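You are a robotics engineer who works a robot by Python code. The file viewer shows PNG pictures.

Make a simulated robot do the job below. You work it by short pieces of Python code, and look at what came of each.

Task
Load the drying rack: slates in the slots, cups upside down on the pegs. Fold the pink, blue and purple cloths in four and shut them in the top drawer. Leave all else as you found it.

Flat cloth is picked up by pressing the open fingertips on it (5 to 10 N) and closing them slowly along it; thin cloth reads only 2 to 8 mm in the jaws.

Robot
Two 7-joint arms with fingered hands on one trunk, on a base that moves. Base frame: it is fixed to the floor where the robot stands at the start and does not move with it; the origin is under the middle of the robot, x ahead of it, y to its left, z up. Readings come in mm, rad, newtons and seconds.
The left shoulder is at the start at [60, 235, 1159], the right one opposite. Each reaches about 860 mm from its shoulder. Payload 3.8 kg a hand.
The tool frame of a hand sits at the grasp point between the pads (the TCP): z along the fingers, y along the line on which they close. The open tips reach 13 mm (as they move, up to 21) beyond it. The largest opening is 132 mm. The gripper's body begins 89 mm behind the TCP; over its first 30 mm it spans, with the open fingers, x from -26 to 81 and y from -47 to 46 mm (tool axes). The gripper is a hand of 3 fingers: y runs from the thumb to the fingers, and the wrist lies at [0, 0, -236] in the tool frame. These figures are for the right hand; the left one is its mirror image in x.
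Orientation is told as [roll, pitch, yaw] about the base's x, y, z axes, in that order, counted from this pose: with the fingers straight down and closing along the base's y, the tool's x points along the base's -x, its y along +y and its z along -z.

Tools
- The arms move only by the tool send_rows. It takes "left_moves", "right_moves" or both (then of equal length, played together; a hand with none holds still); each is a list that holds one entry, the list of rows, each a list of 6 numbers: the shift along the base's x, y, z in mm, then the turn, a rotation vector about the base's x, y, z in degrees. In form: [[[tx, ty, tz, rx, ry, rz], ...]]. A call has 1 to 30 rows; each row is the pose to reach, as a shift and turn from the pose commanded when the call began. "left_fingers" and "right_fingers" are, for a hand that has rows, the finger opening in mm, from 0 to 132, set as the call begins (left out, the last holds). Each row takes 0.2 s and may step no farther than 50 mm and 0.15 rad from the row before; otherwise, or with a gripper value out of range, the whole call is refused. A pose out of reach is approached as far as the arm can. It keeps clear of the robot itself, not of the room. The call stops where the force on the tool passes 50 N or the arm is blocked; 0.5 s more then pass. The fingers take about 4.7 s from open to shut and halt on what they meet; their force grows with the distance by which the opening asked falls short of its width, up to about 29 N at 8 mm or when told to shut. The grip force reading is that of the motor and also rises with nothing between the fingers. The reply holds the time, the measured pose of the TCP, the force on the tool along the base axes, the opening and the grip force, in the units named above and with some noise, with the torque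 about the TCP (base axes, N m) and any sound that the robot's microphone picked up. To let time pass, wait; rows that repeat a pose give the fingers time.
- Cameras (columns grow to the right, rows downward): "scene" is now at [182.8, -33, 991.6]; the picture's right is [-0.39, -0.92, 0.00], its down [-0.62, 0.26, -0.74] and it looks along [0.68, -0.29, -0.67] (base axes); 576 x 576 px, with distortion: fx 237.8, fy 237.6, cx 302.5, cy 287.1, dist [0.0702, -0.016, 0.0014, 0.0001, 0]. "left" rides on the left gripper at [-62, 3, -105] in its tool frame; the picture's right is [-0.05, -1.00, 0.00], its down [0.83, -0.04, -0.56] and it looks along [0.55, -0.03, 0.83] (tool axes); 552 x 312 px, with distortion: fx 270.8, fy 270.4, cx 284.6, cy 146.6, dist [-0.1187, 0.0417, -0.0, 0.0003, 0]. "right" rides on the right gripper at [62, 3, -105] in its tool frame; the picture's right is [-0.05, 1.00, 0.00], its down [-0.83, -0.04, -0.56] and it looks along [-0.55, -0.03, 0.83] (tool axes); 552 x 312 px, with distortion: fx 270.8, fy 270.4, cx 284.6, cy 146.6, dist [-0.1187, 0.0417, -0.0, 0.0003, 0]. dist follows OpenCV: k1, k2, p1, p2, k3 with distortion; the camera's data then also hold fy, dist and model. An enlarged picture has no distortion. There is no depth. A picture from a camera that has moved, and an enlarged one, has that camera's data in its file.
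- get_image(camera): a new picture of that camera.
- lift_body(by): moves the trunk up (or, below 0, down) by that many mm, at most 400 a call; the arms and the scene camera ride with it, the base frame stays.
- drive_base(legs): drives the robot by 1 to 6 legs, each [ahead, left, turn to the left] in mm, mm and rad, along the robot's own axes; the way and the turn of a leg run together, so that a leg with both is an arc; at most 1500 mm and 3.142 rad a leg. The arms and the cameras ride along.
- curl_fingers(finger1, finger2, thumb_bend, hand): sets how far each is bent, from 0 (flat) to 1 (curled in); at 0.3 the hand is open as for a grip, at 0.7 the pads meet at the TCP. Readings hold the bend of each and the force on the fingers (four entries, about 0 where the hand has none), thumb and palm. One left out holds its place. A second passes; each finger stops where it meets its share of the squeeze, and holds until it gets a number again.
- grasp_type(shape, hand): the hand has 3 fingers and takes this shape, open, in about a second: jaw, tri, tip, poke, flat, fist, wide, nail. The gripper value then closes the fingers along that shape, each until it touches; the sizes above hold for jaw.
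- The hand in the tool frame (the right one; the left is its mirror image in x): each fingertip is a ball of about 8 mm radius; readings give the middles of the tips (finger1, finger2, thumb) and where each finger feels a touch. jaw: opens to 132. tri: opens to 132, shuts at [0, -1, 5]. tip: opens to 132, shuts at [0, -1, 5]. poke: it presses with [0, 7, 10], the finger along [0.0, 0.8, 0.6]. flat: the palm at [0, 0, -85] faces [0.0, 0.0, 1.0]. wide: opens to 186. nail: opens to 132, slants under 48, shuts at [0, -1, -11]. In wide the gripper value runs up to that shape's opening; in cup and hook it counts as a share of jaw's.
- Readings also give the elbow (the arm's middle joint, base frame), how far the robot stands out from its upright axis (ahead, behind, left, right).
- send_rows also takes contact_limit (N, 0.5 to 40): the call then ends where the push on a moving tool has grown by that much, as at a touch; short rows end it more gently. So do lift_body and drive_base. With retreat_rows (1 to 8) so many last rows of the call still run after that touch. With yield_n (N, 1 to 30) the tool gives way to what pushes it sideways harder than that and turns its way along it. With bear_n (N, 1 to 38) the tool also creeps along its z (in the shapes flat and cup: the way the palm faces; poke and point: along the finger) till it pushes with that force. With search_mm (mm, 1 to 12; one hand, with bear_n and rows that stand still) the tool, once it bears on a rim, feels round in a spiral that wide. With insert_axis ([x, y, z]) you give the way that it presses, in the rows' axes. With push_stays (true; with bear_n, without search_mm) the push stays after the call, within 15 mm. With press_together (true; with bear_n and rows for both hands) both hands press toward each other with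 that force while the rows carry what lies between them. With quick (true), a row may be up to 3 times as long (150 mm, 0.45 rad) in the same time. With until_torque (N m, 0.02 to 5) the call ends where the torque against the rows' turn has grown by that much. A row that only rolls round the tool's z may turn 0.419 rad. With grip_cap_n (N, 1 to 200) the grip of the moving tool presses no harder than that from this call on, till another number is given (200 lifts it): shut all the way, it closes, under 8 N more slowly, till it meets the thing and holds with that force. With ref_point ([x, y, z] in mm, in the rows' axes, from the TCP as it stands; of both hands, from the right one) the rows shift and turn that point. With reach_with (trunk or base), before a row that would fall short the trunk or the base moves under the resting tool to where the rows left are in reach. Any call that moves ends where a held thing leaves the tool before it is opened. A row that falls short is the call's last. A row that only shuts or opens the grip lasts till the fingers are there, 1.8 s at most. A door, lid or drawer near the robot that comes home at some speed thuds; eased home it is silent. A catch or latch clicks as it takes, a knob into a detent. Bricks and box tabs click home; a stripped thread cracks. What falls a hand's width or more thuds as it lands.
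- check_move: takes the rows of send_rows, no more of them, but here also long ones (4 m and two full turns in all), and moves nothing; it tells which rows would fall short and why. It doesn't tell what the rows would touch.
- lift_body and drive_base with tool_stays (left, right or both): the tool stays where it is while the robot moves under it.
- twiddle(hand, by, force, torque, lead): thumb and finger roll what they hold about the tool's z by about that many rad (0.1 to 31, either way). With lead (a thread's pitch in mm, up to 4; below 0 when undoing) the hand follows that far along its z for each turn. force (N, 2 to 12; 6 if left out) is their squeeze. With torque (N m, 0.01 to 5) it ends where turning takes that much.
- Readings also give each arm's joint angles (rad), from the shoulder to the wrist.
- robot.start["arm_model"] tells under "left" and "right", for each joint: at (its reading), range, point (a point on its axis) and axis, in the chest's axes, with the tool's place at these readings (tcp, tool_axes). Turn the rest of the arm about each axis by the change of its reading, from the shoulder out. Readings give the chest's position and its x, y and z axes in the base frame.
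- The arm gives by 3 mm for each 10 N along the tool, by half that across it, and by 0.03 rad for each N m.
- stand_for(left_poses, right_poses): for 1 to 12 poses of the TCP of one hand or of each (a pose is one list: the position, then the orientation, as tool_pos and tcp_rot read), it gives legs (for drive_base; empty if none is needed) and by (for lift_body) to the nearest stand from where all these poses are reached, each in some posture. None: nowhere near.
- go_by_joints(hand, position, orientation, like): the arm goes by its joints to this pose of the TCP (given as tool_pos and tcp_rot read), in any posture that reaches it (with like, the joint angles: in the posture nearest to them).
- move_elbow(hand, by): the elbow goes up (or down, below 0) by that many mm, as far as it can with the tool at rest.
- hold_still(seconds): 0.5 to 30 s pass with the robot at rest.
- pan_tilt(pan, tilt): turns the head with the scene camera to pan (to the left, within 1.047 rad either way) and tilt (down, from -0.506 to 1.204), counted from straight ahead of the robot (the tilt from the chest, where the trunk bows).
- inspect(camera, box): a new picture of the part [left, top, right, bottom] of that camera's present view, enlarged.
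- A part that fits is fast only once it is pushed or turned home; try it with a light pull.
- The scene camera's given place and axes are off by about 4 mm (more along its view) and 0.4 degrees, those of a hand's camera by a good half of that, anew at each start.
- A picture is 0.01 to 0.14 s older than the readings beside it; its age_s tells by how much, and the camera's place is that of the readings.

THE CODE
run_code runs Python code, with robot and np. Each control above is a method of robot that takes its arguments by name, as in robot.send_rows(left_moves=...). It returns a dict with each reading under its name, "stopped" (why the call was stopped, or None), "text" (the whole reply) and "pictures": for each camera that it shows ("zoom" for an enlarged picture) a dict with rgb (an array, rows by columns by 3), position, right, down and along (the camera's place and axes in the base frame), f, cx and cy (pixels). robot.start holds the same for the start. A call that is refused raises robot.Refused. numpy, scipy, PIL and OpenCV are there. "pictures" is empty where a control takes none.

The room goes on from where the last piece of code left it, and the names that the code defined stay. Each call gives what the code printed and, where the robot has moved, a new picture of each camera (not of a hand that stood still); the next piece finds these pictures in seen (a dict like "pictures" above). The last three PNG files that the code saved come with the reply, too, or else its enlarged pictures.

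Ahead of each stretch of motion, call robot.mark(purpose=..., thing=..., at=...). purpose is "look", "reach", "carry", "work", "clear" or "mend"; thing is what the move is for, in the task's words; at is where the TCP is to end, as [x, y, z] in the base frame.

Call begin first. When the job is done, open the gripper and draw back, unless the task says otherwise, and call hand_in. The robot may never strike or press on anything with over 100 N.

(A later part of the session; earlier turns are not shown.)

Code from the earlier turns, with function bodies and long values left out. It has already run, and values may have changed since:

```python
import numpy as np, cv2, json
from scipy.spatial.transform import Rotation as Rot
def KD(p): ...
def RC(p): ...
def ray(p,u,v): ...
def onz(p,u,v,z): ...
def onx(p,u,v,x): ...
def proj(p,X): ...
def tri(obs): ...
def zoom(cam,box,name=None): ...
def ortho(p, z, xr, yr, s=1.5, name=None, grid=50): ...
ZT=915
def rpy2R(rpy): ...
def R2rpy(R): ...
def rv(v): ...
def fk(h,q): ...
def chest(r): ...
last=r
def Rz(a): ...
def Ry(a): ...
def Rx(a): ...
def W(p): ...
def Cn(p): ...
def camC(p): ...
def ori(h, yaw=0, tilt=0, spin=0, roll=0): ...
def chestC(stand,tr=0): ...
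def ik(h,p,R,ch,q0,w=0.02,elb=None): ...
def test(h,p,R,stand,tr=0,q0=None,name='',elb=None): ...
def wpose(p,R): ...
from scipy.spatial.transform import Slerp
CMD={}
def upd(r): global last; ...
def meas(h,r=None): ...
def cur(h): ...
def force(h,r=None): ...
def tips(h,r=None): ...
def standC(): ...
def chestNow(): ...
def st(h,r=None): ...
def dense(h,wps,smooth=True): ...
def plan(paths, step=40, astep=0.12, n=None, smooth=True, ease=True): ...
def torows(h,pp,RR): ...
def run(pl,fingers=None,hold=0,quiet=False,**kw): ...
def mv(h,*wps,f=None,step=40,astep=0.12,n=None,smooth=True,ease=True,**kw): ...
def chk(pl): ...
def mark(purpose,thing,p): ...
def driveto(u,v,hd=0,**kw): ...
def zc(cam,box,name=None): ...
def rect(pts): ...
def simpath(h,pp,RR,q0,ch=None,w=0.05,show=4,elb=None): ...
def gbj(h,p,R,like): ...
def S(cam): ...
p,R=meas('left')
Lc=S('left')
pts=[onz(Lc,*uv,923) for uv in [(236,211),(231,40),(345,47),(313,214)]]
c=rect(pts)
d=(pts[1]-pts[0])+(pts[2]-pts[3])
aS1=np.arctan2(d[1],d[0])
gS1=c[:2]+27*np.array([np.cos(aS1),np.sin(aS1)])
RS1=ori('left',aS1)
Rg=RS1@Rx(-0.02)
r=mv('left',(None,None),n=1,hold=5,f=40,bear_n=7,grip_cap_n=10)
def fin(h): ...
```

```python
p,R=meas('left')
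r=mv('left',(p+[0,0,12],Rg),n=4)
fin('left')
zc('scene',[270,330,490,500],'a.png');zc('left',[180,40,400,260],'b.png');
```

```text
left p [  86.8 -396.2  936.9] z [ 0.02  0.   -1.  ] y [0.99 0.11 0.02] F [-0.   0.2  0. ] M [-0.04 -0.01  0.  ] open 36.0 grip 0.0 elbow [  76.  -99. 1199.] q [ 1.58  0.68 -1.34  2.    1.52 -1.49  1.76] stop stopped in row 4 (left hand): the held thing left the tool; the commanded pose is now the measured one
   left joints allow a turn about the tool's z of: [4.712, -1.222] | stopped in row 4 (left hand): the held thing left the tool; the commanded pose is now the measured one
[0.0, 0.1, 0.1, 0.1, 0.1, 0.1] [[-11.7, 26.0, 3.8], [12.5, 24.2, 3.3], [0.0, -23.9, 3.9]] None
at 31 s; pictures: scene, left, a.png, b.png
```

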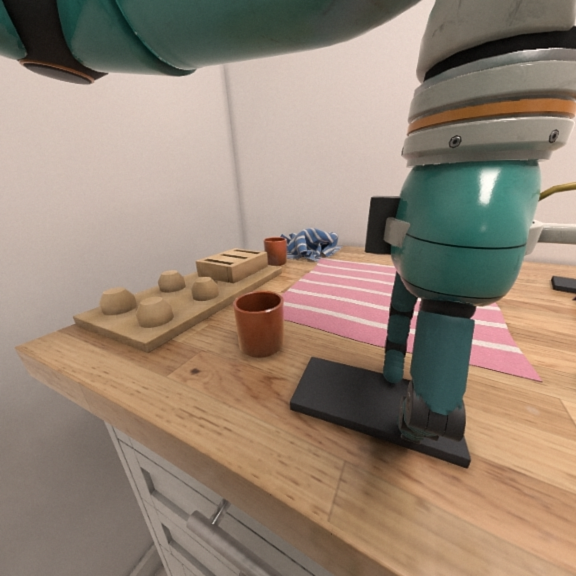

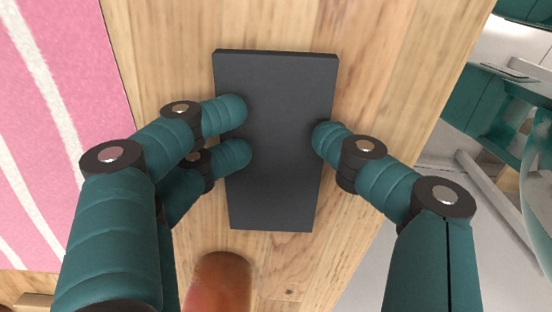

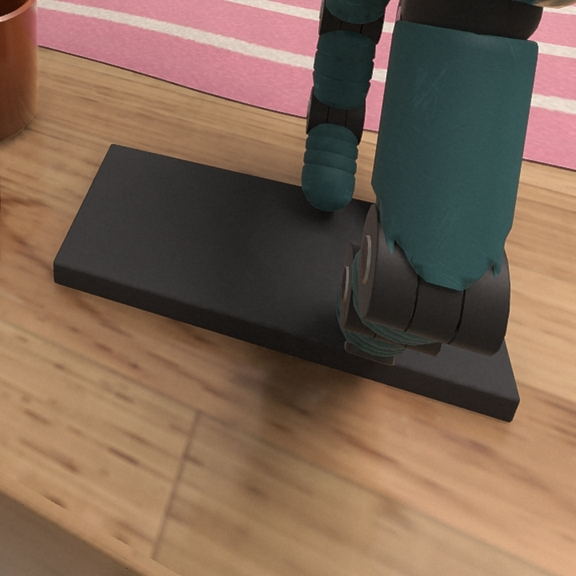

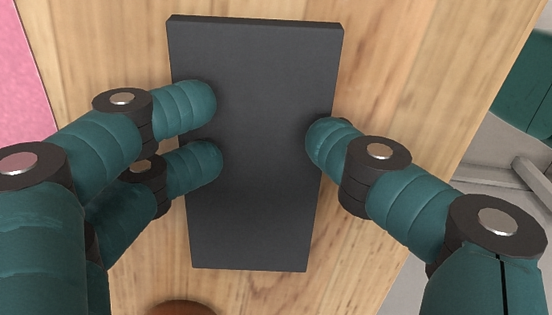

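```python
Lc=S('left')
pts=[onz(Lc,*uv,923) for uv in [(230,229),(213,53),(339,58),(311,232)]]
c=rect(pts);d=(pts[1]-pts[0])+(pts[2]-pts[3]);aS1=np.arctan2(d[1],d[0])
print('edge',[onz(Lc,*uv,ZT) for uv in [(494,5),(455,85),(355,262),(335,305)]])
RN=ori('left',-np.pi)
for v in (-380,-330,-440):
    pl=plan({'left':[([-22,v,930],RN)]});chk(pl)
simpath('left',*pl['left'],last['left_joint angles']);
```

```text
c [  88.85 -368.83  923.  ] edges [116.5  55.2 116.   54.8] dir01 -1.459
edge [array([   5.11, -463.88,  915.  ]), array([   4.75, -426.33,  915.  ]), array([   9.07, -273.98,  915.  ]), array([   4.7 , -199.66,  915.  ])]
left hand would fall short: row 13, 14, 15, 16 (row 13: the arm would meet the robot's body; short by 9.0 mm and 0.14 rad; the last pose is in reach with the trunk moved by -100.0 mm; with reach_with the robot looks for a place from which the rows are in reach)
left fingertips at the last pose, as now bent (base frame): [[378.0, -252.0, 926.0], [402.0, -254.0, 926.0], [397.0, -205.0, 927.0]]
every row is in reach
left fingertips at the last pose, as now bent (base frame): [[385.0, -202.0, 926.0], [409.0, -205.0, 926.0], [404.0, -156.0, 927.0]]
every row is in reach
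left fingertips at the last pose, as now bent (base frame): [[369.0, -311.0, 926.0], [393.0, -314.0, 926.0], [388.0, -264.0, 927.0]]
0 e0 [ 1.58  0.68 -1.34  2.02  1.52 -1.49  1.72] el [  76.  -99. 1199.] wr [  79. -397. 1173.] tcp [  83. -398.  937.]
4 e0 [ 1.6   0.64 -1.35  2.08  1.52 -1.48  1.37] el [  79. -112. 1198.] wr [  51. -408. 1171.] tcp [  54. -409.  935.]
8 e0 [ 1.61  0.59 -1.37  2.13  1.51 -1.48  1.03] el [  83. -128. 1198.] wr [  23. -420. 1169.] tcp [  25. -421.  933.]
12 e0 [ 1.63  0.53 -1.38  2.18  1.51 -1.47  0.69] el [  86. -149. 1198.] wr [  -5. -432. 1167.] tcp [  -4. -433.  931.]
15 e0 [ 1.65  0.49 -1.39  2.2   1.51 -1.47  0.47] el [  87. -163. 1198.] wr [ -22. -440. 1166.] tcp [ -22. -440.  930.]
at 31 s; pictures: scene
```

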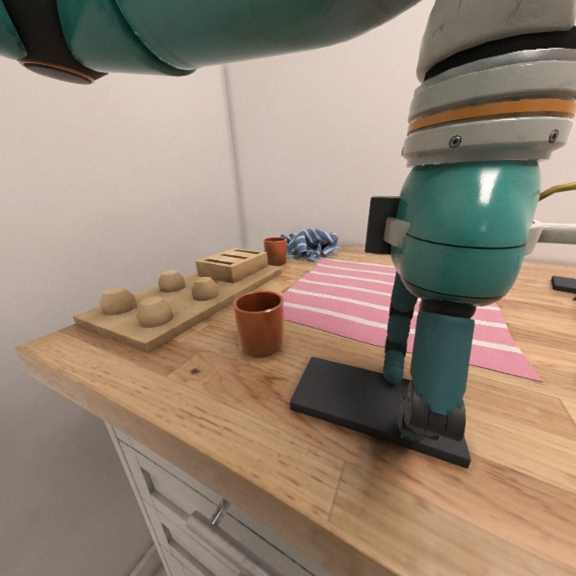

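```python
gS1=c[:2]+36*np.array([np.cos(aS1),np.sin(aS1)]);RS1=ori('left',aS1)
Rg=RS1@Rx(-0.015)
mark('mend','slate',[*gS1,927])
r=mv('left',([*gS1,937],Rg),f=74,n=7,quiet=True)
r=mv('left',([*gS1,927.2],Rg),n=3,ease=False,quiet=True)
r=mv('left',(None,None),n=1,hold=3,f=40,grip_cap_n=7)
fin('left')
mark('work','slate',[-17,-460,927])
RN=ori('left',-np.pi)@Rx(-0.015)
pl=plan({'left':[([45,-440,927.2],Slerp([0,1],Rot.from_matrix([Rg,RN]))(0.62).as_matrix()),([0,-460,927.2],RN)]},astep=0.11)
t=chk(pl)
if 'every row' in t and last['left_grasp_force']>4: r=run(pl);fin('left')
```

```text
left joints allow a turn about the tool's z of: [4.712, -1.222]
   left joints allow a turn about the tool's z of: [4.712, -1.222]
left p [  92.9 -404.9  927.1] z [ 0.02 -0.   -1.  ] y [0.99 0.11 0.02] F [0.1 0.4 0. ] M [-0.07  0.03  0.  ] open 52.8 grip 6.9 elbow [  79. -108. 1192.] q [ 1.57  0.65 -1.35  1.96  1.5  -1.48  1.75] stop None
   left joints allow a turn about the tool's z of: [4.712, -1.222]
[3.1, 3.1, 0.0, 0.1, 6.3, 0.0] [[-12.4, 34.9, 4.6], [12.1, 34.8, 5.1], [0.2, -34.9, 4.2]] [[-12.4, 28.5, 5.6], [9.7, 29.3, 5.7], [0.0, -28.0, 5.3]]
every row is in reach
left fingertips at the last pose, as now bent (base frame): [[387.0, -344.0, 923.0], [410.0, -348.0, 923.0], [409.0, -277.0, 923.0]]
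left p [  -0.5 -460.1  927.1] z [ 0.   -0.01 -1.  ] y [-0.   -1.    0.01] F [ 0.2  0.1 -0.1] M [0. 0. 0.] open 52.5 grip 6.9 elbow [  87. -173. 1194.] q [ 1.64  0.46 -1.38  2.09  1.5  -1.46  0.4 ] stop None
   left joints allow a turn about the tool's z of: [3.316, -2.618]
[3.0, 3.4, 0.1, 0.0, 6.3, 0.0] [[-12.4, 34.9, 4.6], [11.8, 33.6, 5.1], [0.2, -34.9, 4.2]] [[-11.5, 28.4, 6.0], [11.8, 27.8, 5.8], [-0.3, -29.6, 6.2]]
at 38 s; pictures: scene, left
```

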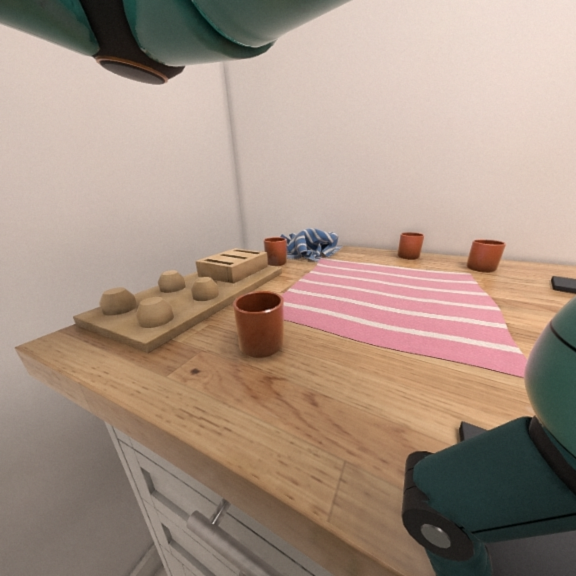

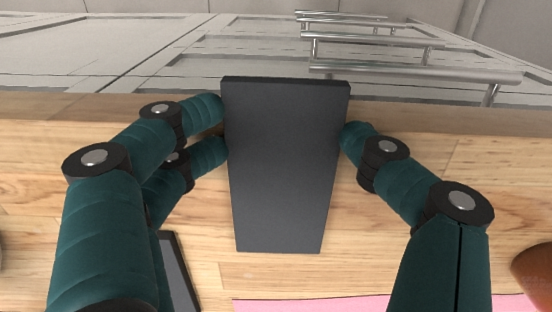

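```python
b1=zc('left',[130,60,450,270],'a.png');Lc=S('left')
print('edge',[onz(Lc,*uv,ZT) for uv in [(20,116),(100,119),(420,132),(540,137)]])
pts=[onz(Lc,*uv,923) for uv in [(237,251),(221,81),(351,87),(320,253)]];rect(pts);print(np.array(pts),tips('left'))
```

```text
edge [array([   3.36, -601.01,  915.  ]), array([   3.18, -555.68,  915.  ]), array([   1.92, -391.03,  915.  ]), array([   0.73, -322.41,  915.  ])]
c [  36.53 -460.24  923.  ] edges [118.8  55.1 117.3  56. ] dir01 -3.135
[[  96.41 -487.84  923.  ]
 [ -22.35 -488.18  923.  ]
 [ -22.61 -433.12  923.  ]
 [  94.65 -431.83  923.  ]] [[ -13.05 -495.04  922.93]
 [  11.16 -493.86  922.53]
 [  -0.13 -425.3   922.41]]
at 38 s; pictures: a.png
```

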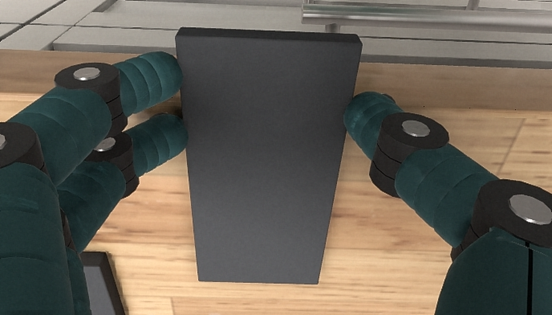

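```python
r=mv('left',([-19,-460,927.2],RN),n=3,quiet=True)
r=mv('left',(None,None),n=1,hold=1,f=62,quiet=True)
r=mv('left',([-19,-460,922.7],RN),n=2,ease=False)
r=mv('left',(None,None),n=1,hold=3,f=40,grip_cap_n=18)
fin('left');print(tips('left'))
```

```text
left joints allow a turn about the tool's z of: [0.175, -2.443]
   left joints allow a turn about the tool's z of: [0.175, -2.443]
left p [ -19.2 -460.   922.9] z [ 0.   -0.01 -1.  ] y [-0.   -1.    0.01] F [0.1 0.  0. ] M [-0.    0.02  0.  ] open 61.1 grip 0.1 elbow [  87. -179. 1190.] q [ 1.64  0.44 -1.39  2.14  1.48 -1.47  0.46] stop None
   left joints allow a turn about the tool's z of: [0.349, -2.618]
left p [ -19.3 -460.   922.7] z [ 0.   -0.01 -1.  ] y [-0.   -1.    0.01] F [-0.   0.2  0.1] M [-0.04  0.01  0.  ] open 51.8 grip 17.5 elbow [  87. -179. 1189.] q [ 1.64  0.44 -1.39  2.14  1.48 -1.46  0.47] stop None
   left joints allow a turn about the tool's z of: [0.349, -2.618]
[8.6, 8.6, 0.1, 0.1, 17.3, 0.0] [[-12.1, 33.3, 5.2], [11.9, 34.7, 5.4], [0.1, -33.8, 4.1]] [[-12.0, 28.8, 4.6], [11.0, 28.6, 5.0], [-0.3, -28.5, 4.4]]
[[ -31.54 -493.32  917.93]
 [  -7.54 -494.81  917.82]
 [ -19.1  -426.25  918.13]]
at 43 s; pictures: scene, left
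```

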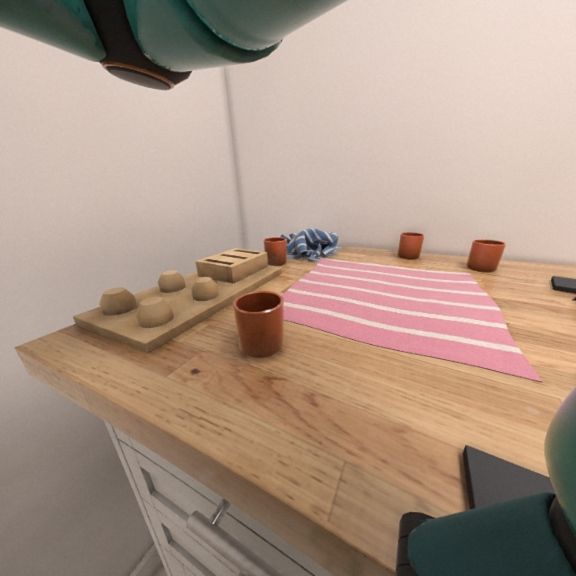

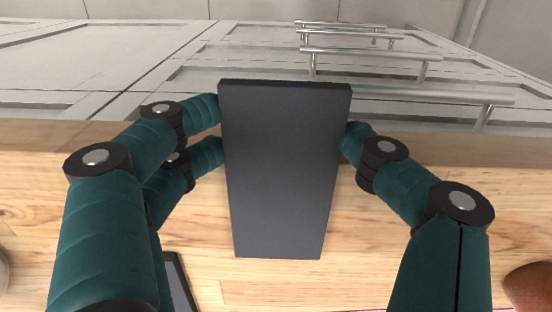

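```python
mark('carry','slate',[297,-78,1070])
r=mv('left',([-17,-460,934],RN),([15,-460,945],RN),n=6)
fin('left')
```

```text
left p [  15.  -460.1  944.9] z [ 0.   -0.01 -1.  ] y [-0.01 -1.    0.01] F [-0.1 -0.1 -1.9] M [0.02 0.03 0.  ] open 51.8 grip 17.8 elbow [  87. -167. 1203.] q [ 1.66  0.48 -1.34  2.06  1.55 -1.49  0.34] stop None
   left joints allow a turn about the tool's z of: [3.316, -2.618]
[8.8, 8.3, 0.0, 0.0, 17.0, 0.1] [[-12.1, 33.3, 5.2], [11.9, 34.7, 5.4], [0.1, -33.8, 4.1]] [[-12.8, 29.3, 4.5], [11.6, 29.3, 5.0], [0.2, -27.8, 4.3]]
at 44 s; pictures: scene, left
```

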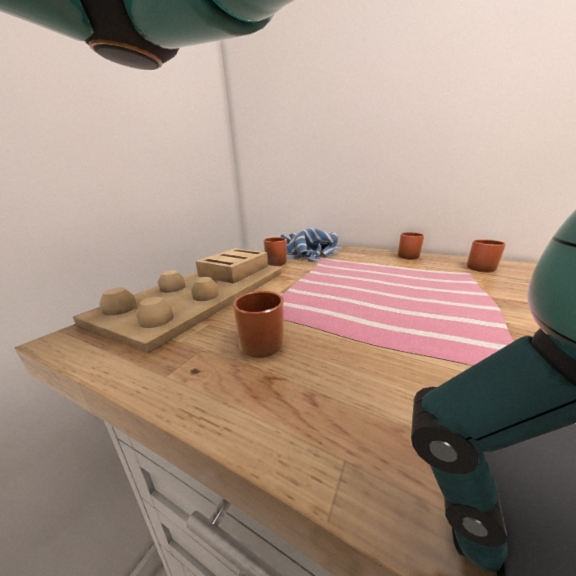

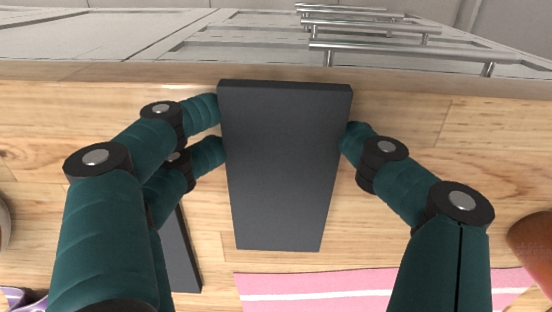

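```python
def carry_slate(u,v=-78,z=1078):
    return [([120,-430,1000],ori('left',-2.3,0.15)),([240,-370,1050],ori('left',-1.35,0.7)),([300,-240,1080],ori('left',-0.65,1.2)),([u,v,z],ori('left',0,np.pi/2))]
pl=plan({'left':carry_slate(297)},astep=0.13);print(len(pl['left'][0]))
simpath('left',*pl['left'],last['left_joint angles'],show=3)
chk(pl);
```

```text
31
0 e0 [ 1.66  0.5  -1.33  2.04  1.56 -1.49  0.37] el [  87. -162. 1204.] wr [  25. -454. 1186.] tcp [  23. -458.  949.]
3 e0 [ 1.65  0.58 -1.28  1.92  1.66 -1.5   0.51] el [  84. -136. 1213.] wr [  81. -435. 1209.] tcp [  67. -447.  974.]
6 e0 [ 1.65  0.65 -1.24  1.79  1.74 -1.5   0.68] el [  80. -116. 1220.] wr [ 132. -410. 1229.] tcp [ 110. -434.  995.]
9 e0 [ 1.59  0.76 -1.17  1.74  1.79 -1.41  0.8 ] el [  69.  -76. 1215.] wr [ 173. -355. 1241.] tcp [ 152. -419. 1014.]
12 e0 [ 1.51  0.88 -1.1   1.71  1.82 -1.27  0.93] el [  52.  -37. 1204.] wr [ 199. -294. 1241.] tcp [ 193. -401. 1030.]
15 e0 [ 1.42  0.99 -1.04  1.72  1.83 -1.11  1.1 ] el [  31.   -0. 1194.] wr [ 208. -238. 1234.] tcp [ 230. -379. 1046.]
18 e0 [ 1.31  1.14 -0.99  1.84  1.72 -0.84  1.33] el [  -5.   44. 1188.] wr [ 186. -185. 1218.] tcp [ 262. -343. 1061.]
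21 e0 [ 1.15  1.3  -0.93  1.96  1.44 -0.55  1.66] el [ -52.   83. 1184.] wr [ 154. -134. 1193.] tcp [ 292. -286. 1076.]
24 e0 [ 0.76  1.3  -0.59  2.09  0.8  -0.52  2.22] el [-102.  107. 1131.] wr [ 110. -103. 1155.] tcp [ 300. -222. 1080.]
27 e0 [ 0.4   1.1  -0.25  2.17  0.27 -0.68  2.45] el [-150.   97. 1043.] wr [  73.  -90. 1114.] tcp [ 299. -148. 1080.]
30 e0 [ 0.24  0.88 -0.09  2.16 -0.08 -0.72  2.51] el [-183.   64.  978.] wr [  61.  -78. 1078.] tcp [ 297.  -78. 1078.]
every row is in reach
left fingertips at the last pose, as now bent (base frame): [[763.0, 56.0, 1090.0], [763.0, 56.0, 1066.0], [752.0, -11.0, 1078.0]]
at 44 s; pictures: scene
```

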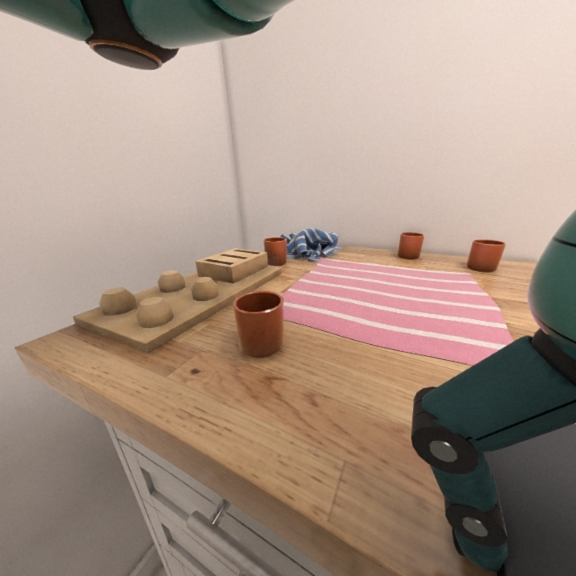

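```python
def sub(pl,a,b): return {h:(p[a:b],R[a:b]) for h,(p,R) in pl.items()}
r=run(sub(pl,0,19));fin('left');print(last['stands out'])
```

```text
left p [ 261.6 -342.9 1060.7] z [ 0.32 -0.67 -0.67] y [0.91 0.41 0.04] F [-0.6  0.6 -1.7] M [-0.11 -0.08  0.04] open 51.5 grip 17.9 elbow [  -6.   43. 1192.] q [ 1.32  1.14 -1.01  1.84  1.73 -0.83  1.32] stop None
   left joints allow a turn about the tool's z of: [4.189, -1.745]
[8.6, 8.3, 0.1, 0.0, 17.1, 0.1] [[-12.1, 33.3, 5.2], [11.9, 34.7, 5.4], [0.1, -33.8, 4.1]] [[-11.5, 29.2, 5.3], [11.1, 28.3, 4.6], [0.6, -27.9, 3.8]]
[570.0, 280.0, 530.0, 560.0]
at 49 s; pictures: scene, left
```

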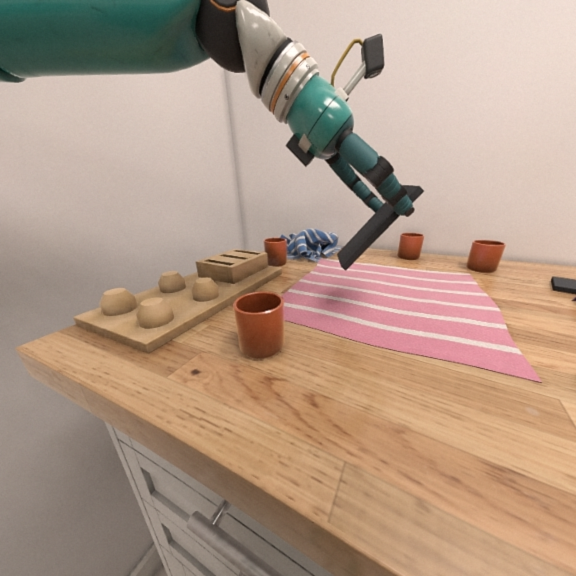

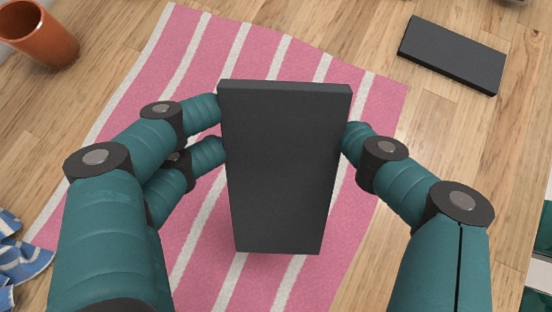

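```python
def simel(h,pl,q0=None,ch=None):
    ch=ch or chestNow();q=np.array(last[h+'_joint angles'] if q0 is None else q0,float);E=[];Q=[];er=0
    for p,R in zip(*pl[h]):
        q,e,pts=ik(h,p,R,ch,q,w=0.05);E.append(pts[3]);Q.append(q);er=max(er,e)
    return np.array(E),np.array(Q),er
RI=ori('left',0,np.pi/2)
for mid in [([310,-300,1075],ori('left',-0.55,1.35)),([320,-260,1075],ori('left',-0.4,1.45)),([330,-280,1070],ori('left',-0.7,1.4))]:
    pl=plan({'left':[mid,([297,-78,1078],RI)]},astep=0.13)
    E,Q,er=simel('left',pl);print(len(E),E[:,1].max(),E[-1],Q[-1],er)
```

```text
14 67.82293468470556 [-182.58   67.82  982.82] [ 0.24  0.9  -0.11  2.15 -0.1  -0.72  2.55] 0.0009746761503965265
14 64.5532039693768 [-182.98   63.45  977.4 ] [ 0.24  0.87 -0.09  2.15 -0.08 -0.72  2.51] 0.0009693740886449656
13 69.34592039940856 [-183.29   21.64  936.4 ] [ 0.24  0.68  0.03  2.15  0.06 -0.72  2.2 ] 0.0012338344272811094
at 49 s; pictures: none, as the robot has not moved
```

```python
pl=plan({'left':[([310,-300,1075],ori('left',-0.55,1.35)),([297,-78,1078],RI)]},astep=0.13)
r=run(pl);fin('left');print(last['stands out'])
b1=zc('left',[180,200,380,312],'a.png');b2=zc('scene',[160,130,310,290],'b.png')
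```

```text
left p [ 296.8  -77.1 1078. ] z [ 1. -0. -0.] y [0. 1. 0.] F [ 0.1  0.9 -1.1] M [ 0.01  0.08 -0.14] open 51.5 grip 17.8 elbow [-183.   70.  985.] q [ 0.24  0.91 -0.11  2.16 -0.1  -0.72  2.56] stop None
   left joints allow a turn about the tool's z of: [6.283, -2.094]
[8.2, 8.5, 0.0, 0.0, 16.5, 0.1] [[-12.1, 33.3, 5.2], [11.5, 32.2, 4.8], [-0.5, -34.9, 3.7]] [[-11.4, 29.3, 4.7], [11.7, 28.2, 5.5], [-0.4, -28.9, 4.8]]
[570.0, 280.0, 570.0, 560.0]
at 52 s; pictures: scene, left, a.png, b.png
```

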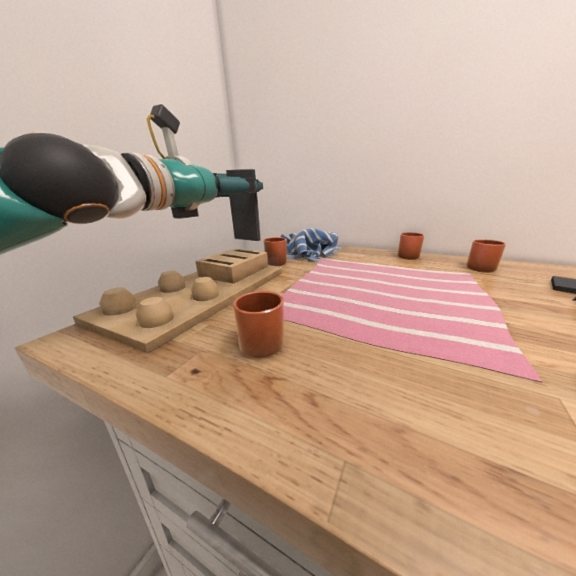

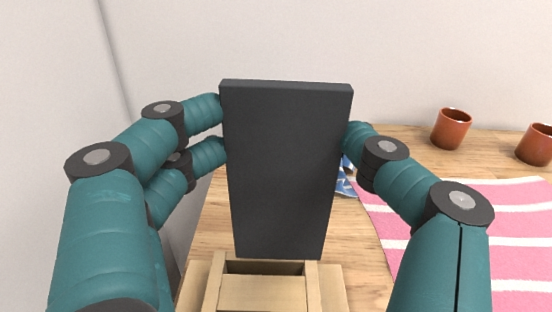

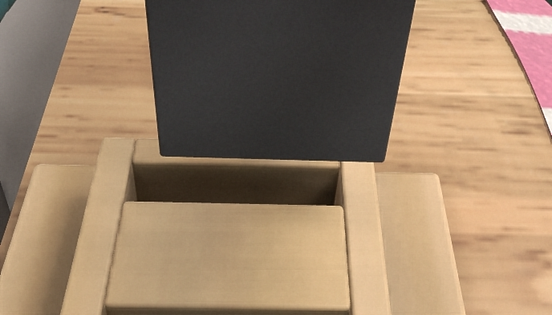

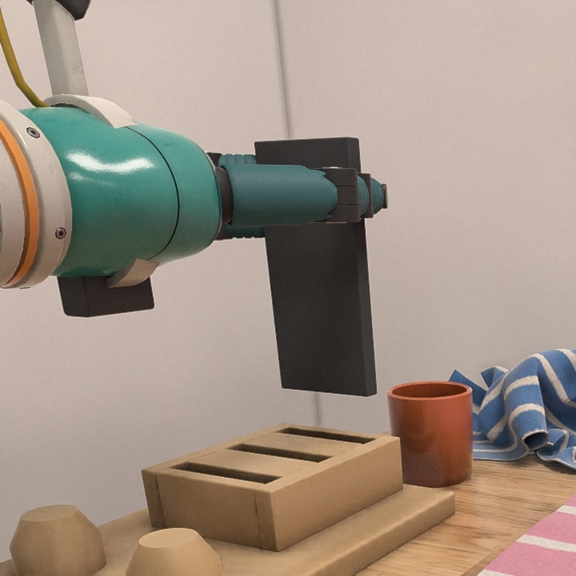

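```python
Lc=S('left')
b3=zc('scene',[215,215,275,275],'a.png');b4=zc('left',[200,65,370,160],'b.png')
for n,a,b in [('BL',(160,155),(282,388)),('BR',(385,161),(364,396)),('slot nl',(123,202),(276,431)),('slot nr',(342,206),(362,442)),('slot fl',(132,163),(290,426)),('slot fr',(339,167),(379,438))]:
    print(n,tri([(b1,*a),(b2,*b)]))
print('TL',tri([(Lc,221,89),(b2,255,142)]),'TR',tri([(Lc,352,94),(b2,346,137)]))
for z in (957,959,961): print(z,[onz(b1,*uv,z)[:2] for uv in [(123,202),(342,206),(132,163),(339,167),(106,308),(349,312)]])
```

```text
BL (array([298.86, -52.57, 982.41]), [3.9, 3.9])
BR (array([ 297.9 , -108.21,  983.11]), [3.1, 3.1])
slot nl (array([301.78, -41.34, 956.81]), [4.6, 4.6])
slot nr (array([ 301.93, -100.65,  956.77]), [4.0, 4.0])
slot fl (array([313.4 , -41.64, 956.93]), [4.6, 4.6])
slot fr (array([ 315.38, -101.34,  955.29]), [4.9, 4.9])
TL (array([ 300.02,  -52.33, 1100.5 ]), [4.7, 4.7]) TR (array([ 301.  , -107.29, 1100.8 ]), [4.6, 4.6])
957 [array([297.78, -38.54]), array([298.27, -97.82]), array([309.29, -38.83]), array([309.84, -97.71]), array([271.49, -39.63]), array([271.78, -97.81])]
959 [array([296.62, -38.93]), array([297.11, -97.56]), array([308.01, -39.22]), array([308.55, -97.45]), array([270.62, -40.  ]), array([270.91, -97.55])]
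961 [array([295.47, -39.31]), array([295.95, -97.31]), array([306.73, -39.6 ]), array([307.27, -97.19]), array([269.75, -40.38]), array([270.04, -97.29])]
at 52 s; pictures: a.png, b.png
```

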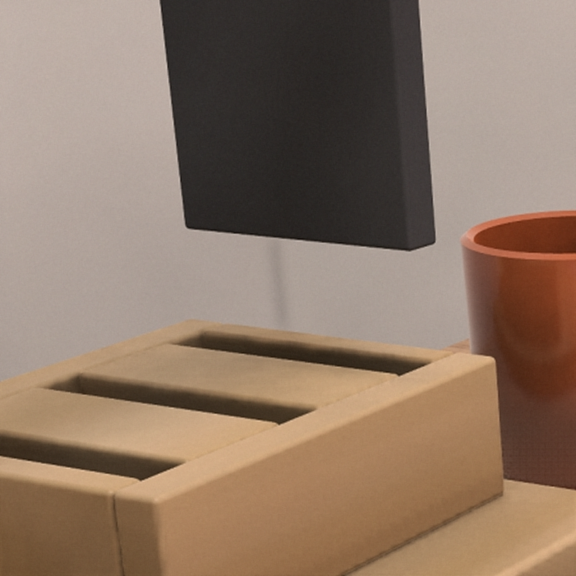

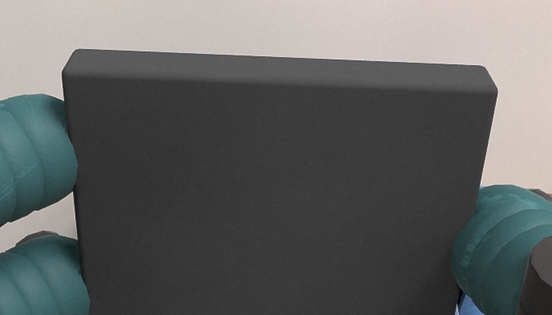

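```python
p=meas('left')[0];CMD.pop('left',None)
r=mv('left',(p+[4,9.4,-21],RI),n=4)
b1=zc('left',[220,220,340,290],'a.png');b3=zc('scene',[215,225,275,285],'b.png')
```

```text
left p [ 301.3  -68.5 1056.4] z [1.   0.01 0.  ] y [-0.01  1.   -0.01] F [ 0.4  0.9 -1.1] M [ 0.01  0.1  -0.15] open 51.5 grip 17.9 elbow [-190.   61.  972.] q [ 0.22  0.86 -0.1   2.1  -0.14 -0.65  2.56] stop None
   left joints allow a turn about the tool's z of: [6.283, -2.094]
at 53 s; pictures: scene, left, a.png, b.png
```

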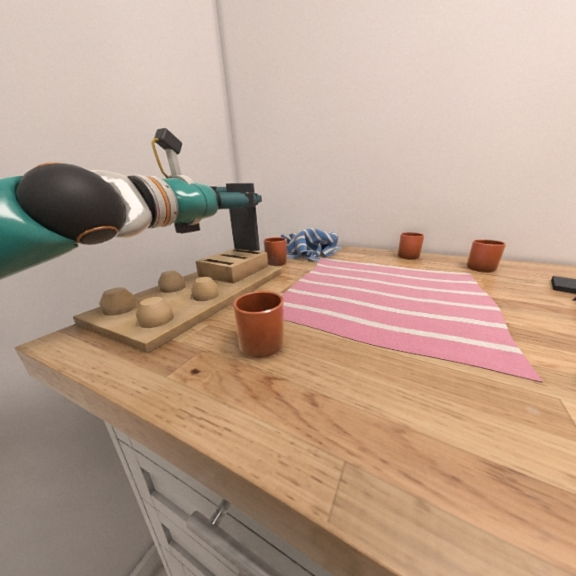

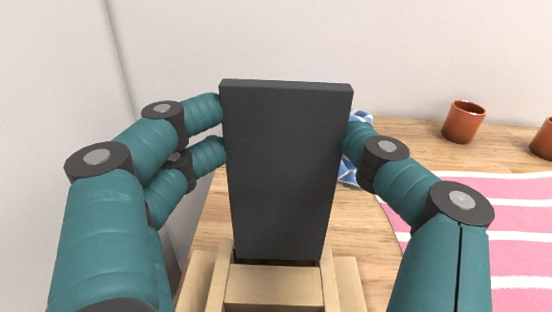

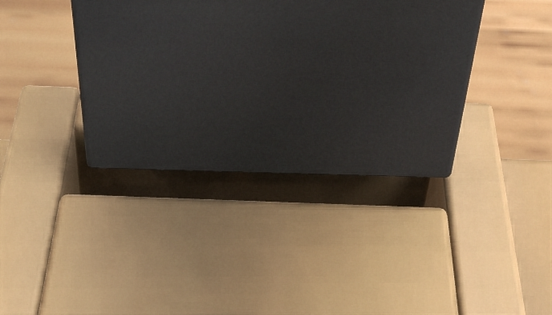

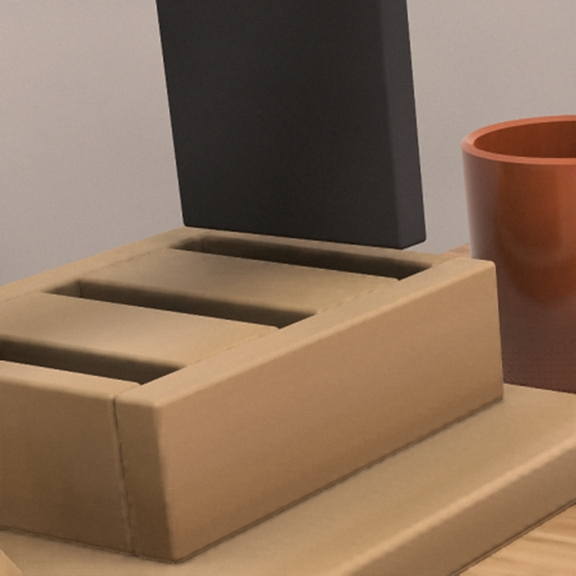

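```python
A=[tri([(b1,*a),(b3,*b)])[0] for a,b in [((87,167),(184,226)),((453,177),(403,248)),((62,195),(166,247)),((446,208),(404,279))]]
print(np.array(A));d=(A[2]+A[3])/2-(A[0]+A[1])/2+[1.8,0,0];print(d)
p=cur('left')[0]+[np.clip(d[0],-3,3),np.clip(d[1],-3,3),0]
mark('carry','slate',[p[0],p[1],1022])
r=mv('left',(p+[0,0,-1],RI),n=1,quiet=True)
r=mv('left',([p[0],p[1],1017],RI),n=8,ease=False,contact_limit=5)
fin('left')
```

```text
[[ 303.12  -44.86  960.9 ]
 [ 303.84 -101.33  961.44]
 [ 300.99  -41.16  956.55]
 [ 302.94 -101.22  955.04]]
[ 0.28  1.9  -5.38]
   left joints allow a turn about the tool's z of: [6.283, -2.094]
left p [ 300.9  -67.2 1021.1] z [1. 0. 0.] y [-0.01  1.    0.  ] F [ 0.2  1.  -0.1] M [ 0.06  0.03 -0.16] open 51.5 grip 18.5 elbow [-203.   47.  954.] q [ 0.17  0.79 -0.12  2.04 -0.25 -0.56  2.58] stop stopped in row 8 (left hand): the force on the tool changed by as much as was asked; the commanded pose now lies on the row's line, as far along as the tool got
   left joints allow a turn about the tool's z of: [6.283, -2.094] | stopped in row 8 (left hand): the force on the tool changed by as much as was asked; the commanded pose now lies on the row's line, as far along as the tool got
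[8.6, 8.4, 0.0, 0.1, 16.8, 0.0] [[-12.2, 33.5, 4.6], [11.5, 32.2, 4.8], [-0.5, -34.9, 3.7]] [[-12.4, 27.5, 5.0], [10.8, 27.9, 5.0], [0.1, -29.2, 3.7]]
at 56 s; pictures: scene, left
```

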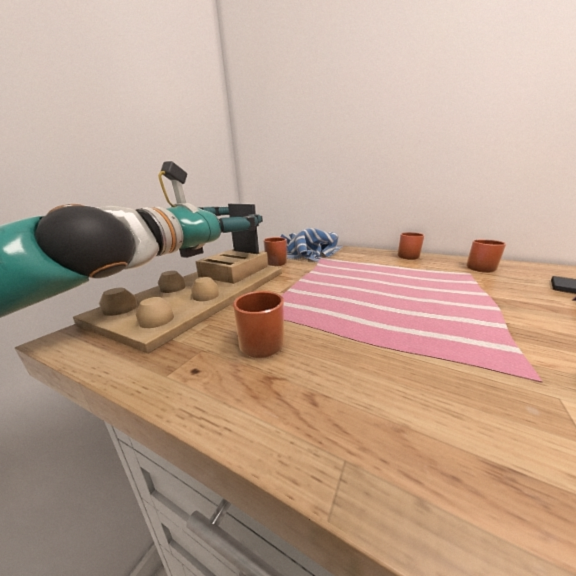

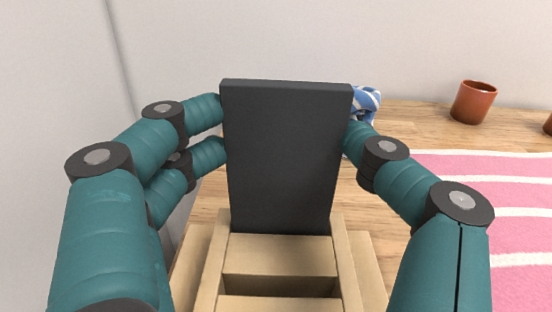

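```python
PIN1=meas('left')[0].copy()
mark('clear','slate',PIN1+[-30,0,55])
r=mv('left',(None,None),n=1,hold=2,f=76,quiet=True)
RN=ori('left',-np.pi)@Rx(-0.015)
def back_from_slot(p):
    return [(p+[-30,0,25],RI),(p+[-25,-40,70],RI),([300,-300,1080],ori('left',-0.55,1.35)),([240,-400,1050],ori('left',-1.35,0.7))]
pl=plan({'left':back_from_slot(PIN1)+[([150,-520,1010],ori('left',-2.4,0.15)),([106,-560.5,975],RN)]},astep=0.135,step=45)
E,Q,er=simel('left',pl);print(len(E),E[:,1].max(),E[-1],Q[-1],er,E[:,2].min())
t=chk(pl)
if 'every row' in t and E[:,1].max()<95:
    r=run(sub(pl,0,4),quiet=True)
    mark('reach','slate',[106,-560.5,927])
    r=run(sub(pl,4,99))
```

```text
left joints allow a turn about the tool's z of: [6.283, -2.094]
32 70.33094128168136 [  78.63 -259.31 1200.49] [ 1.72  0.2  -1.23  1.44  1.56 -1.59  0.01] 0.0006993650286938918 961.3606167970163
every row is in reach
left fingertips at the last pose, as now bent (base frame): [[476.0, -470.0, 970.0], [500.0, -473.0, 970.0], [501.0, -378.0, 970.0]]
   left joints allow a turn about the tool's z of: [6.283, -1.92]
left p [ 106.  -560.4  974.1] z [ 0.01 -0.01 -1.  ] y [ 0.   -1.    0.01] F [-0.1  0.3 -0.2] M [-0.05 -0.03  0.  ] open 76.2 grip 0.1 elbow [  78. -260. 1211.] q [ 1.75  0.21 -1.28  1.44  1.6  -1.55  0.01] stop None
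   left joints allow a turn about the tool's z of: [2.967, -2.967]
at 66 s; pictures: scene, left
```

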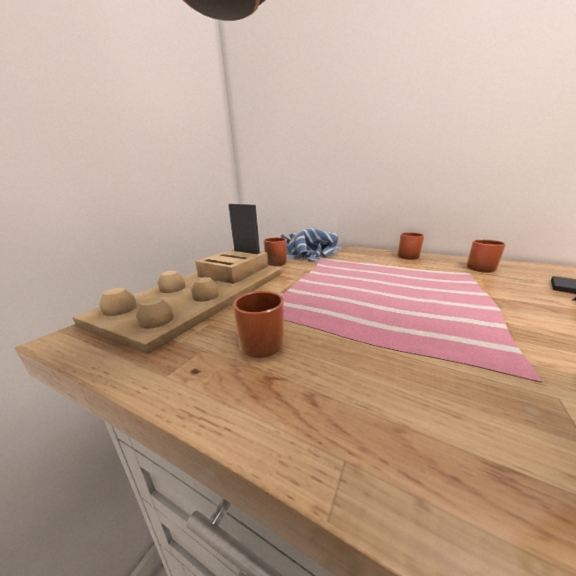

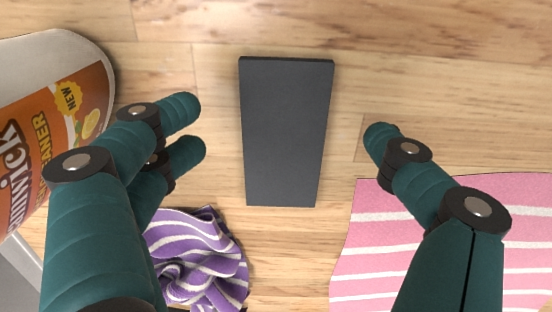

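```python
Lc=S('left')
pts=[onz(Lc,*uv,923) for uv in [(246,205),(238,59),(334,62),(315,207)]]
c=rect(pts);d=(pts[1]-pts[0])+(pts[2]-pts[3]);a=np.arctan2(d[1],d[0]);a=a-2*np.pi if a>0 else a
g=c[:2]+36*np.array([np.cos(a),np.sin(a)]);Rg=ori('left',a)@Rx(-0.015);print(g,a)
r=mv('left',([*g,935],Rg),n=3,quiet=True)
r=mv('left',([*g,926.5],Rg),n=3,ease=False,contact_limit=4)
zt=max(meas('left')[0][2],926.6)+0.3
r=mv('left',([*g,zt],Rg),n=1,hold=3,f=40,grip_cap_n=7)
fin('left')
if last['left_grasp_force']>4:
    mark('work','slate',[-15,-520,zt])
    r=mv('left',([-15,-520,zt],RN),step=25);fin('left')
```

```text
c [ 147.57 -560.41  923.  ] edges [119.3  55.5 119.2  56.7] dir01 -3.119
[ 111.58 -561.22] -3.119082305587905
   left joints allow a turn about the tool's z of: [2.967, -2.967]
left p [ 111.5 -560.7  927. ] z [ 0.   -0.01 -1.  ] y [ 0.03 -1.    0.01] F [-0.   0.1  0.3] M [-0.03 -0.01  0.  ] open 76.2 grip 0.0 elbow [  77. -261. 1188.] q [ 1.7   0.19 -1.35  1.41  1.55 -1.48  0.02] stop stopped in row 3 (left hand): the force on the tool changed by as much as was asked; the commanded pose now lies on the row's line, as far along as the tool got
   left joints allow a turn about the tool's z of: [2.967, -2.967] | stopped in row 3 (left hand): the force on the tool changed by as much as was asked; the commanded pose now lies on the row's line, as far along as the tool got
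left p [ 111.9 -561.8  928.2] z [ 0.   -0.01 -1.  ] y [ 0.03 -1.    0.01] F [-0.2 -0.2  0.3] M [ 0.03 -0.03 -0.01] open 52.8 grip 6.8 elbow [  77. -262. 1188.] q [ 1.7   0.18 -1.35  1.4   1.55 -1.48  0.01] stop None
   left joints allow a turn about the tool's z of: [2.967, -2.967]
[2.8, 2.8, 0.0, 0.0, 5.6, 0.1] [[-12.3, 33.9, 5.5], [12.6, 33.5, 4.7], [0.3, -34.8, 4.2]] [[-11.6, 28.1, 6.2], [11.6, 27.7, 6.0], [0.1, -29.2, 7.2]]
left p [ -14.7 -520.3  928.5] z [ 0.   -0.02 -1.  ] y [ 0.01 -1.    0.02] F [ 1.1 -0.4  1.9] M [-0.02 -0.02 -0.02] open 52.1 grip 6.6 elbow [  83. -235. 1184.] q [ 1.66  0.27 -1.35  1.94  1.49 -1.5   0.44] stop None
   left joints allow a turn about the tool's z of: [3.316, -2.618]
[2.5, 3.4, 0.0, 0.1, 5.3, 0.1] [[-12.3, 33.9, 5.5], [12.6, 33.5, 4.7], [0.3, -34.8, 4.2]] [[-11.1, 28.5, 8.3], [12.4, 27.8, 7.1], [0.1, -28.6, 7.1]]
at 71 s; pictures: scene, left
```

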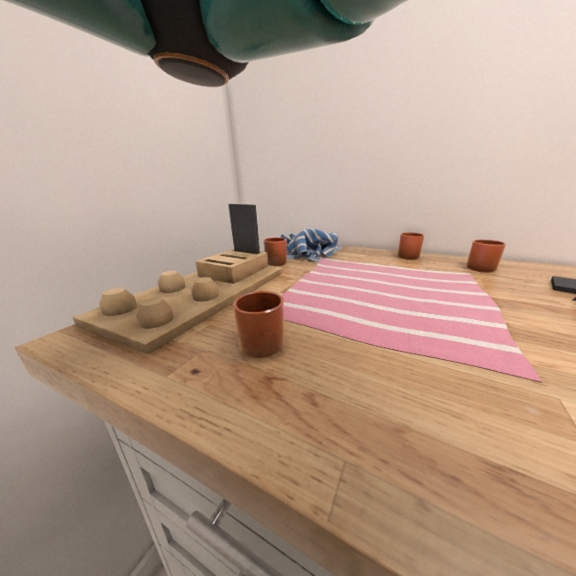

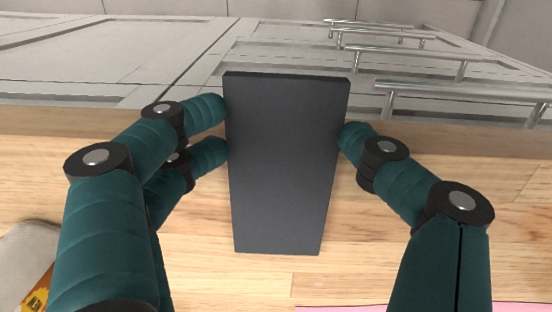

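```python
Lc=S('left')
print('edge',[onz(Lc,*uv,ZT) for uv in [(20,135),(100,138),(420,153),(540,158)]])
pts=[onz(Lc,*uv,923) for uv in [(234,252),(223,77),(350,82),(319,254)]];rect(pts)
_run=run
def run(pl,*a,**k):
    r=_run(pl,*a,**k)
    for h in pl:
        if h in CMD and np.linalg.norm(force(h))<3.5: CMD[h]=(0.5*CMD[h][0]+0.5*meas(h)[0],CMD[h][1])
    return r
CMD['left']=(meas('left')[0]-[0,0,0.5],RN)
r=mv('left',([-18,-520,927.5],RN),n=1,quiet=True)
r=mv('left',(None,None),n=1,hold=1,f=62,quiet=True)
r=mv('left',([-17,-520,923.0],RN),n=2,ease=False)
r=mv('left',(None,None),n=1,hold=3,f=40,grip_cap_n=18)
fin('left');print(tips('left'))
```

```text
edge [array([   5.05, -670.3 ,  915.  ]), array([   3.66, -621.37,  915.  ]), array([   0.55, -446.1 ,  915.  ]), array([  -1.18, -373.2 ,  915.  ])]
c [  23.42 -520.59  923.  ] edges [123.6  54.  121.9  58.4] dir01 -3.134
   left joints allow a turn about the tool's z of: [3.316, -2.618]
   left joints allow a turn about the tool's z of: [3.316, -2.618]
left p [ -16.2 -520.1  923. ] z [ 0.   -0.02 -1.  ] y [-0.   -1.    0.02] F [-0.6  0.4  0.5] M [-0.05 -0.03 -0.02] open 62.4 grip 0.1 elbow [  83. -234. 1181.] q [ 1.66  0.26 -1.36  1.94  1.48 -1.49  0.44] stop None
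   left joints allow a turn about the tool's z of: [3.316, -2.618]
left p [ -16.2 -520.1  923.3] z [ 0.   -0.02 -1.  ] y [-0.   -1.    0.02] F [-0.2  0.4  0. ] M [-0.07 -0.01  0.  ] open 52.5 grip 17.8 elbow [  83. -234. 1181.] q [ 1.66  0.26 -1.36  1.94  1.48 -1.49  0.44] stop None
   left joints allow a turn about the tool's z of: [3.316, -2.618]
[8.8, 8.1, 0.0, 0.0, 16.8, 0.0] [[-12.5, 34.5, 4.3], [12.1, 34.7, 5.3], [-0.5, -33.4, 3.4]] [[-12.1, 29.2, 4.2], [10.5, 27.5, 4.7], [-0.8, -27.7, 3.9]]
[[ -28.75 -554.64  919.63]
 [  -4.14 -554.9   918.68]
 [ -16.64 -486.75  919.27]]
at 75 s; pictures: scene, left
```

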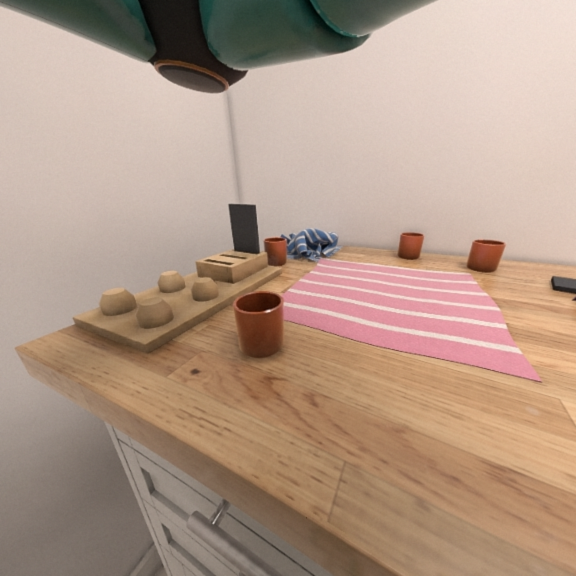

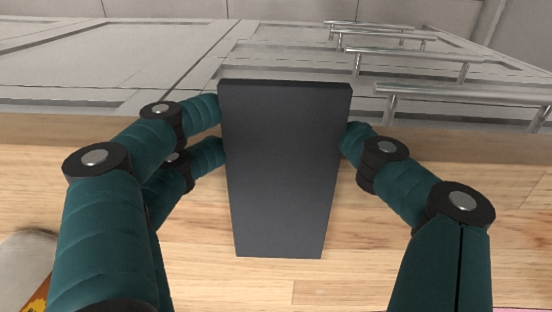

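```python
def quietprint():
    pass
def slate_to(u,v,z=1062):
    p=meas('left')[0]
    return plan({'left':[([p[0]+3,p[1],936],RN),([40,p[1]+10,960],ori('left',-2.9,0.0)),([140,-450,1005],ori('left',-2.25,0.2)),([245,-385,1050],ori('left',-1.3,0.75)),([300,-310,1072],ori('left',-0.55,1.35)),([u,-190,1075],ori('left',-0.2,1.52)),([u,v-15,z+8],RI),([u,v,z],RI)]},astep=0.135)
pl=slate_to(262.5,-67.5)
E,Q,er=simel('left',pl);print(len(E),E[:,1].max(),E[-1],Q[-1],Q[:,3].max(),er,E[:,2].min())
t=chk(pl)
if 'every row' in t and E[:,1].max()<105:
    mark('carry','slate',[262.5,-67.5,1021])
    r=run(sub(pl,0,4));fin('left')
    if last['left_grasp_force']>12 and not r['stopped']:
        r=run(sub(pl,4,99));fin('left')
        b1=zc('left',[220,220,340,290],'a.png');b3=zc('scene',[205,228,265,288],'b.png')
```

```text
32 59.47030456900279 [-225.75   59.47  962.61] [ 0.1   0.83 -0.01  2.23 -0.08 -0.67  2.46] 2.324875337371442 0.0007395744434195125 960.172598549244
every row is in reach
left fingertips at the last pose, as now bent (base frame): [[730.0, 72.0, 1074.0], [730.0, 72.0, 1050.0], [719.0, 5.0, 1062.0]]
left p [  65.2 -499.4  972.4] z [-0.03 -0.02 -1.  ] y [ 0.37 -0.93  0.01] F [-0.1 -0.1 -2. ] M [-0.02  0.04  0.  ] open 52.1 grip 17.7 elbow [  86. -194. 1208.] q [ 1.69  0.4  -1.27  1.78  1.62 -1.54  0.52] stop None
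   left joints allow a turn about the tool's z of: [3.491, -2.443]
[8.8, 7.9, 0.1, 0.1, 16.6, 0.1] [[-12.5, 34.5, 4.3], [12.1, 34.7, 5.3], [-0.5, -33.4, 3.4]] [[-12.2, 28.7, 6.0], [10.9, 28.0, 5.0], [0.7, -27.8, 4.3]]
left p [ 262.2  -67.1 1062.5] z [ 1.  0. -0.] y [-0.  1. -0.] F [ 0.1  0.9 -1.3] M [ 0.    0.05 -0.15] open 52.1 grip 18.2 elbow [-224.   75.  981.] q [ 0.1   0.91 -0.04  2.23 -0.14 -0.68  2.59] stop None
   left joints allow a turn about the tool's z of: [6.283, -2.094]
[8.9, 8.0, 0.1, 0.1, 16.7, 0.0] [[-12.5, 34.5, 4.3], [12.1, 34.7, 5.3], [-0.5, -33.4, 3.4]] [[-11.4, 28.8, 5.2], [11.9, 27.3, 4.7], [-0.2, -28.4, 4.1]]
at 83 s; pictures: scene, left, a.png, b.png
```

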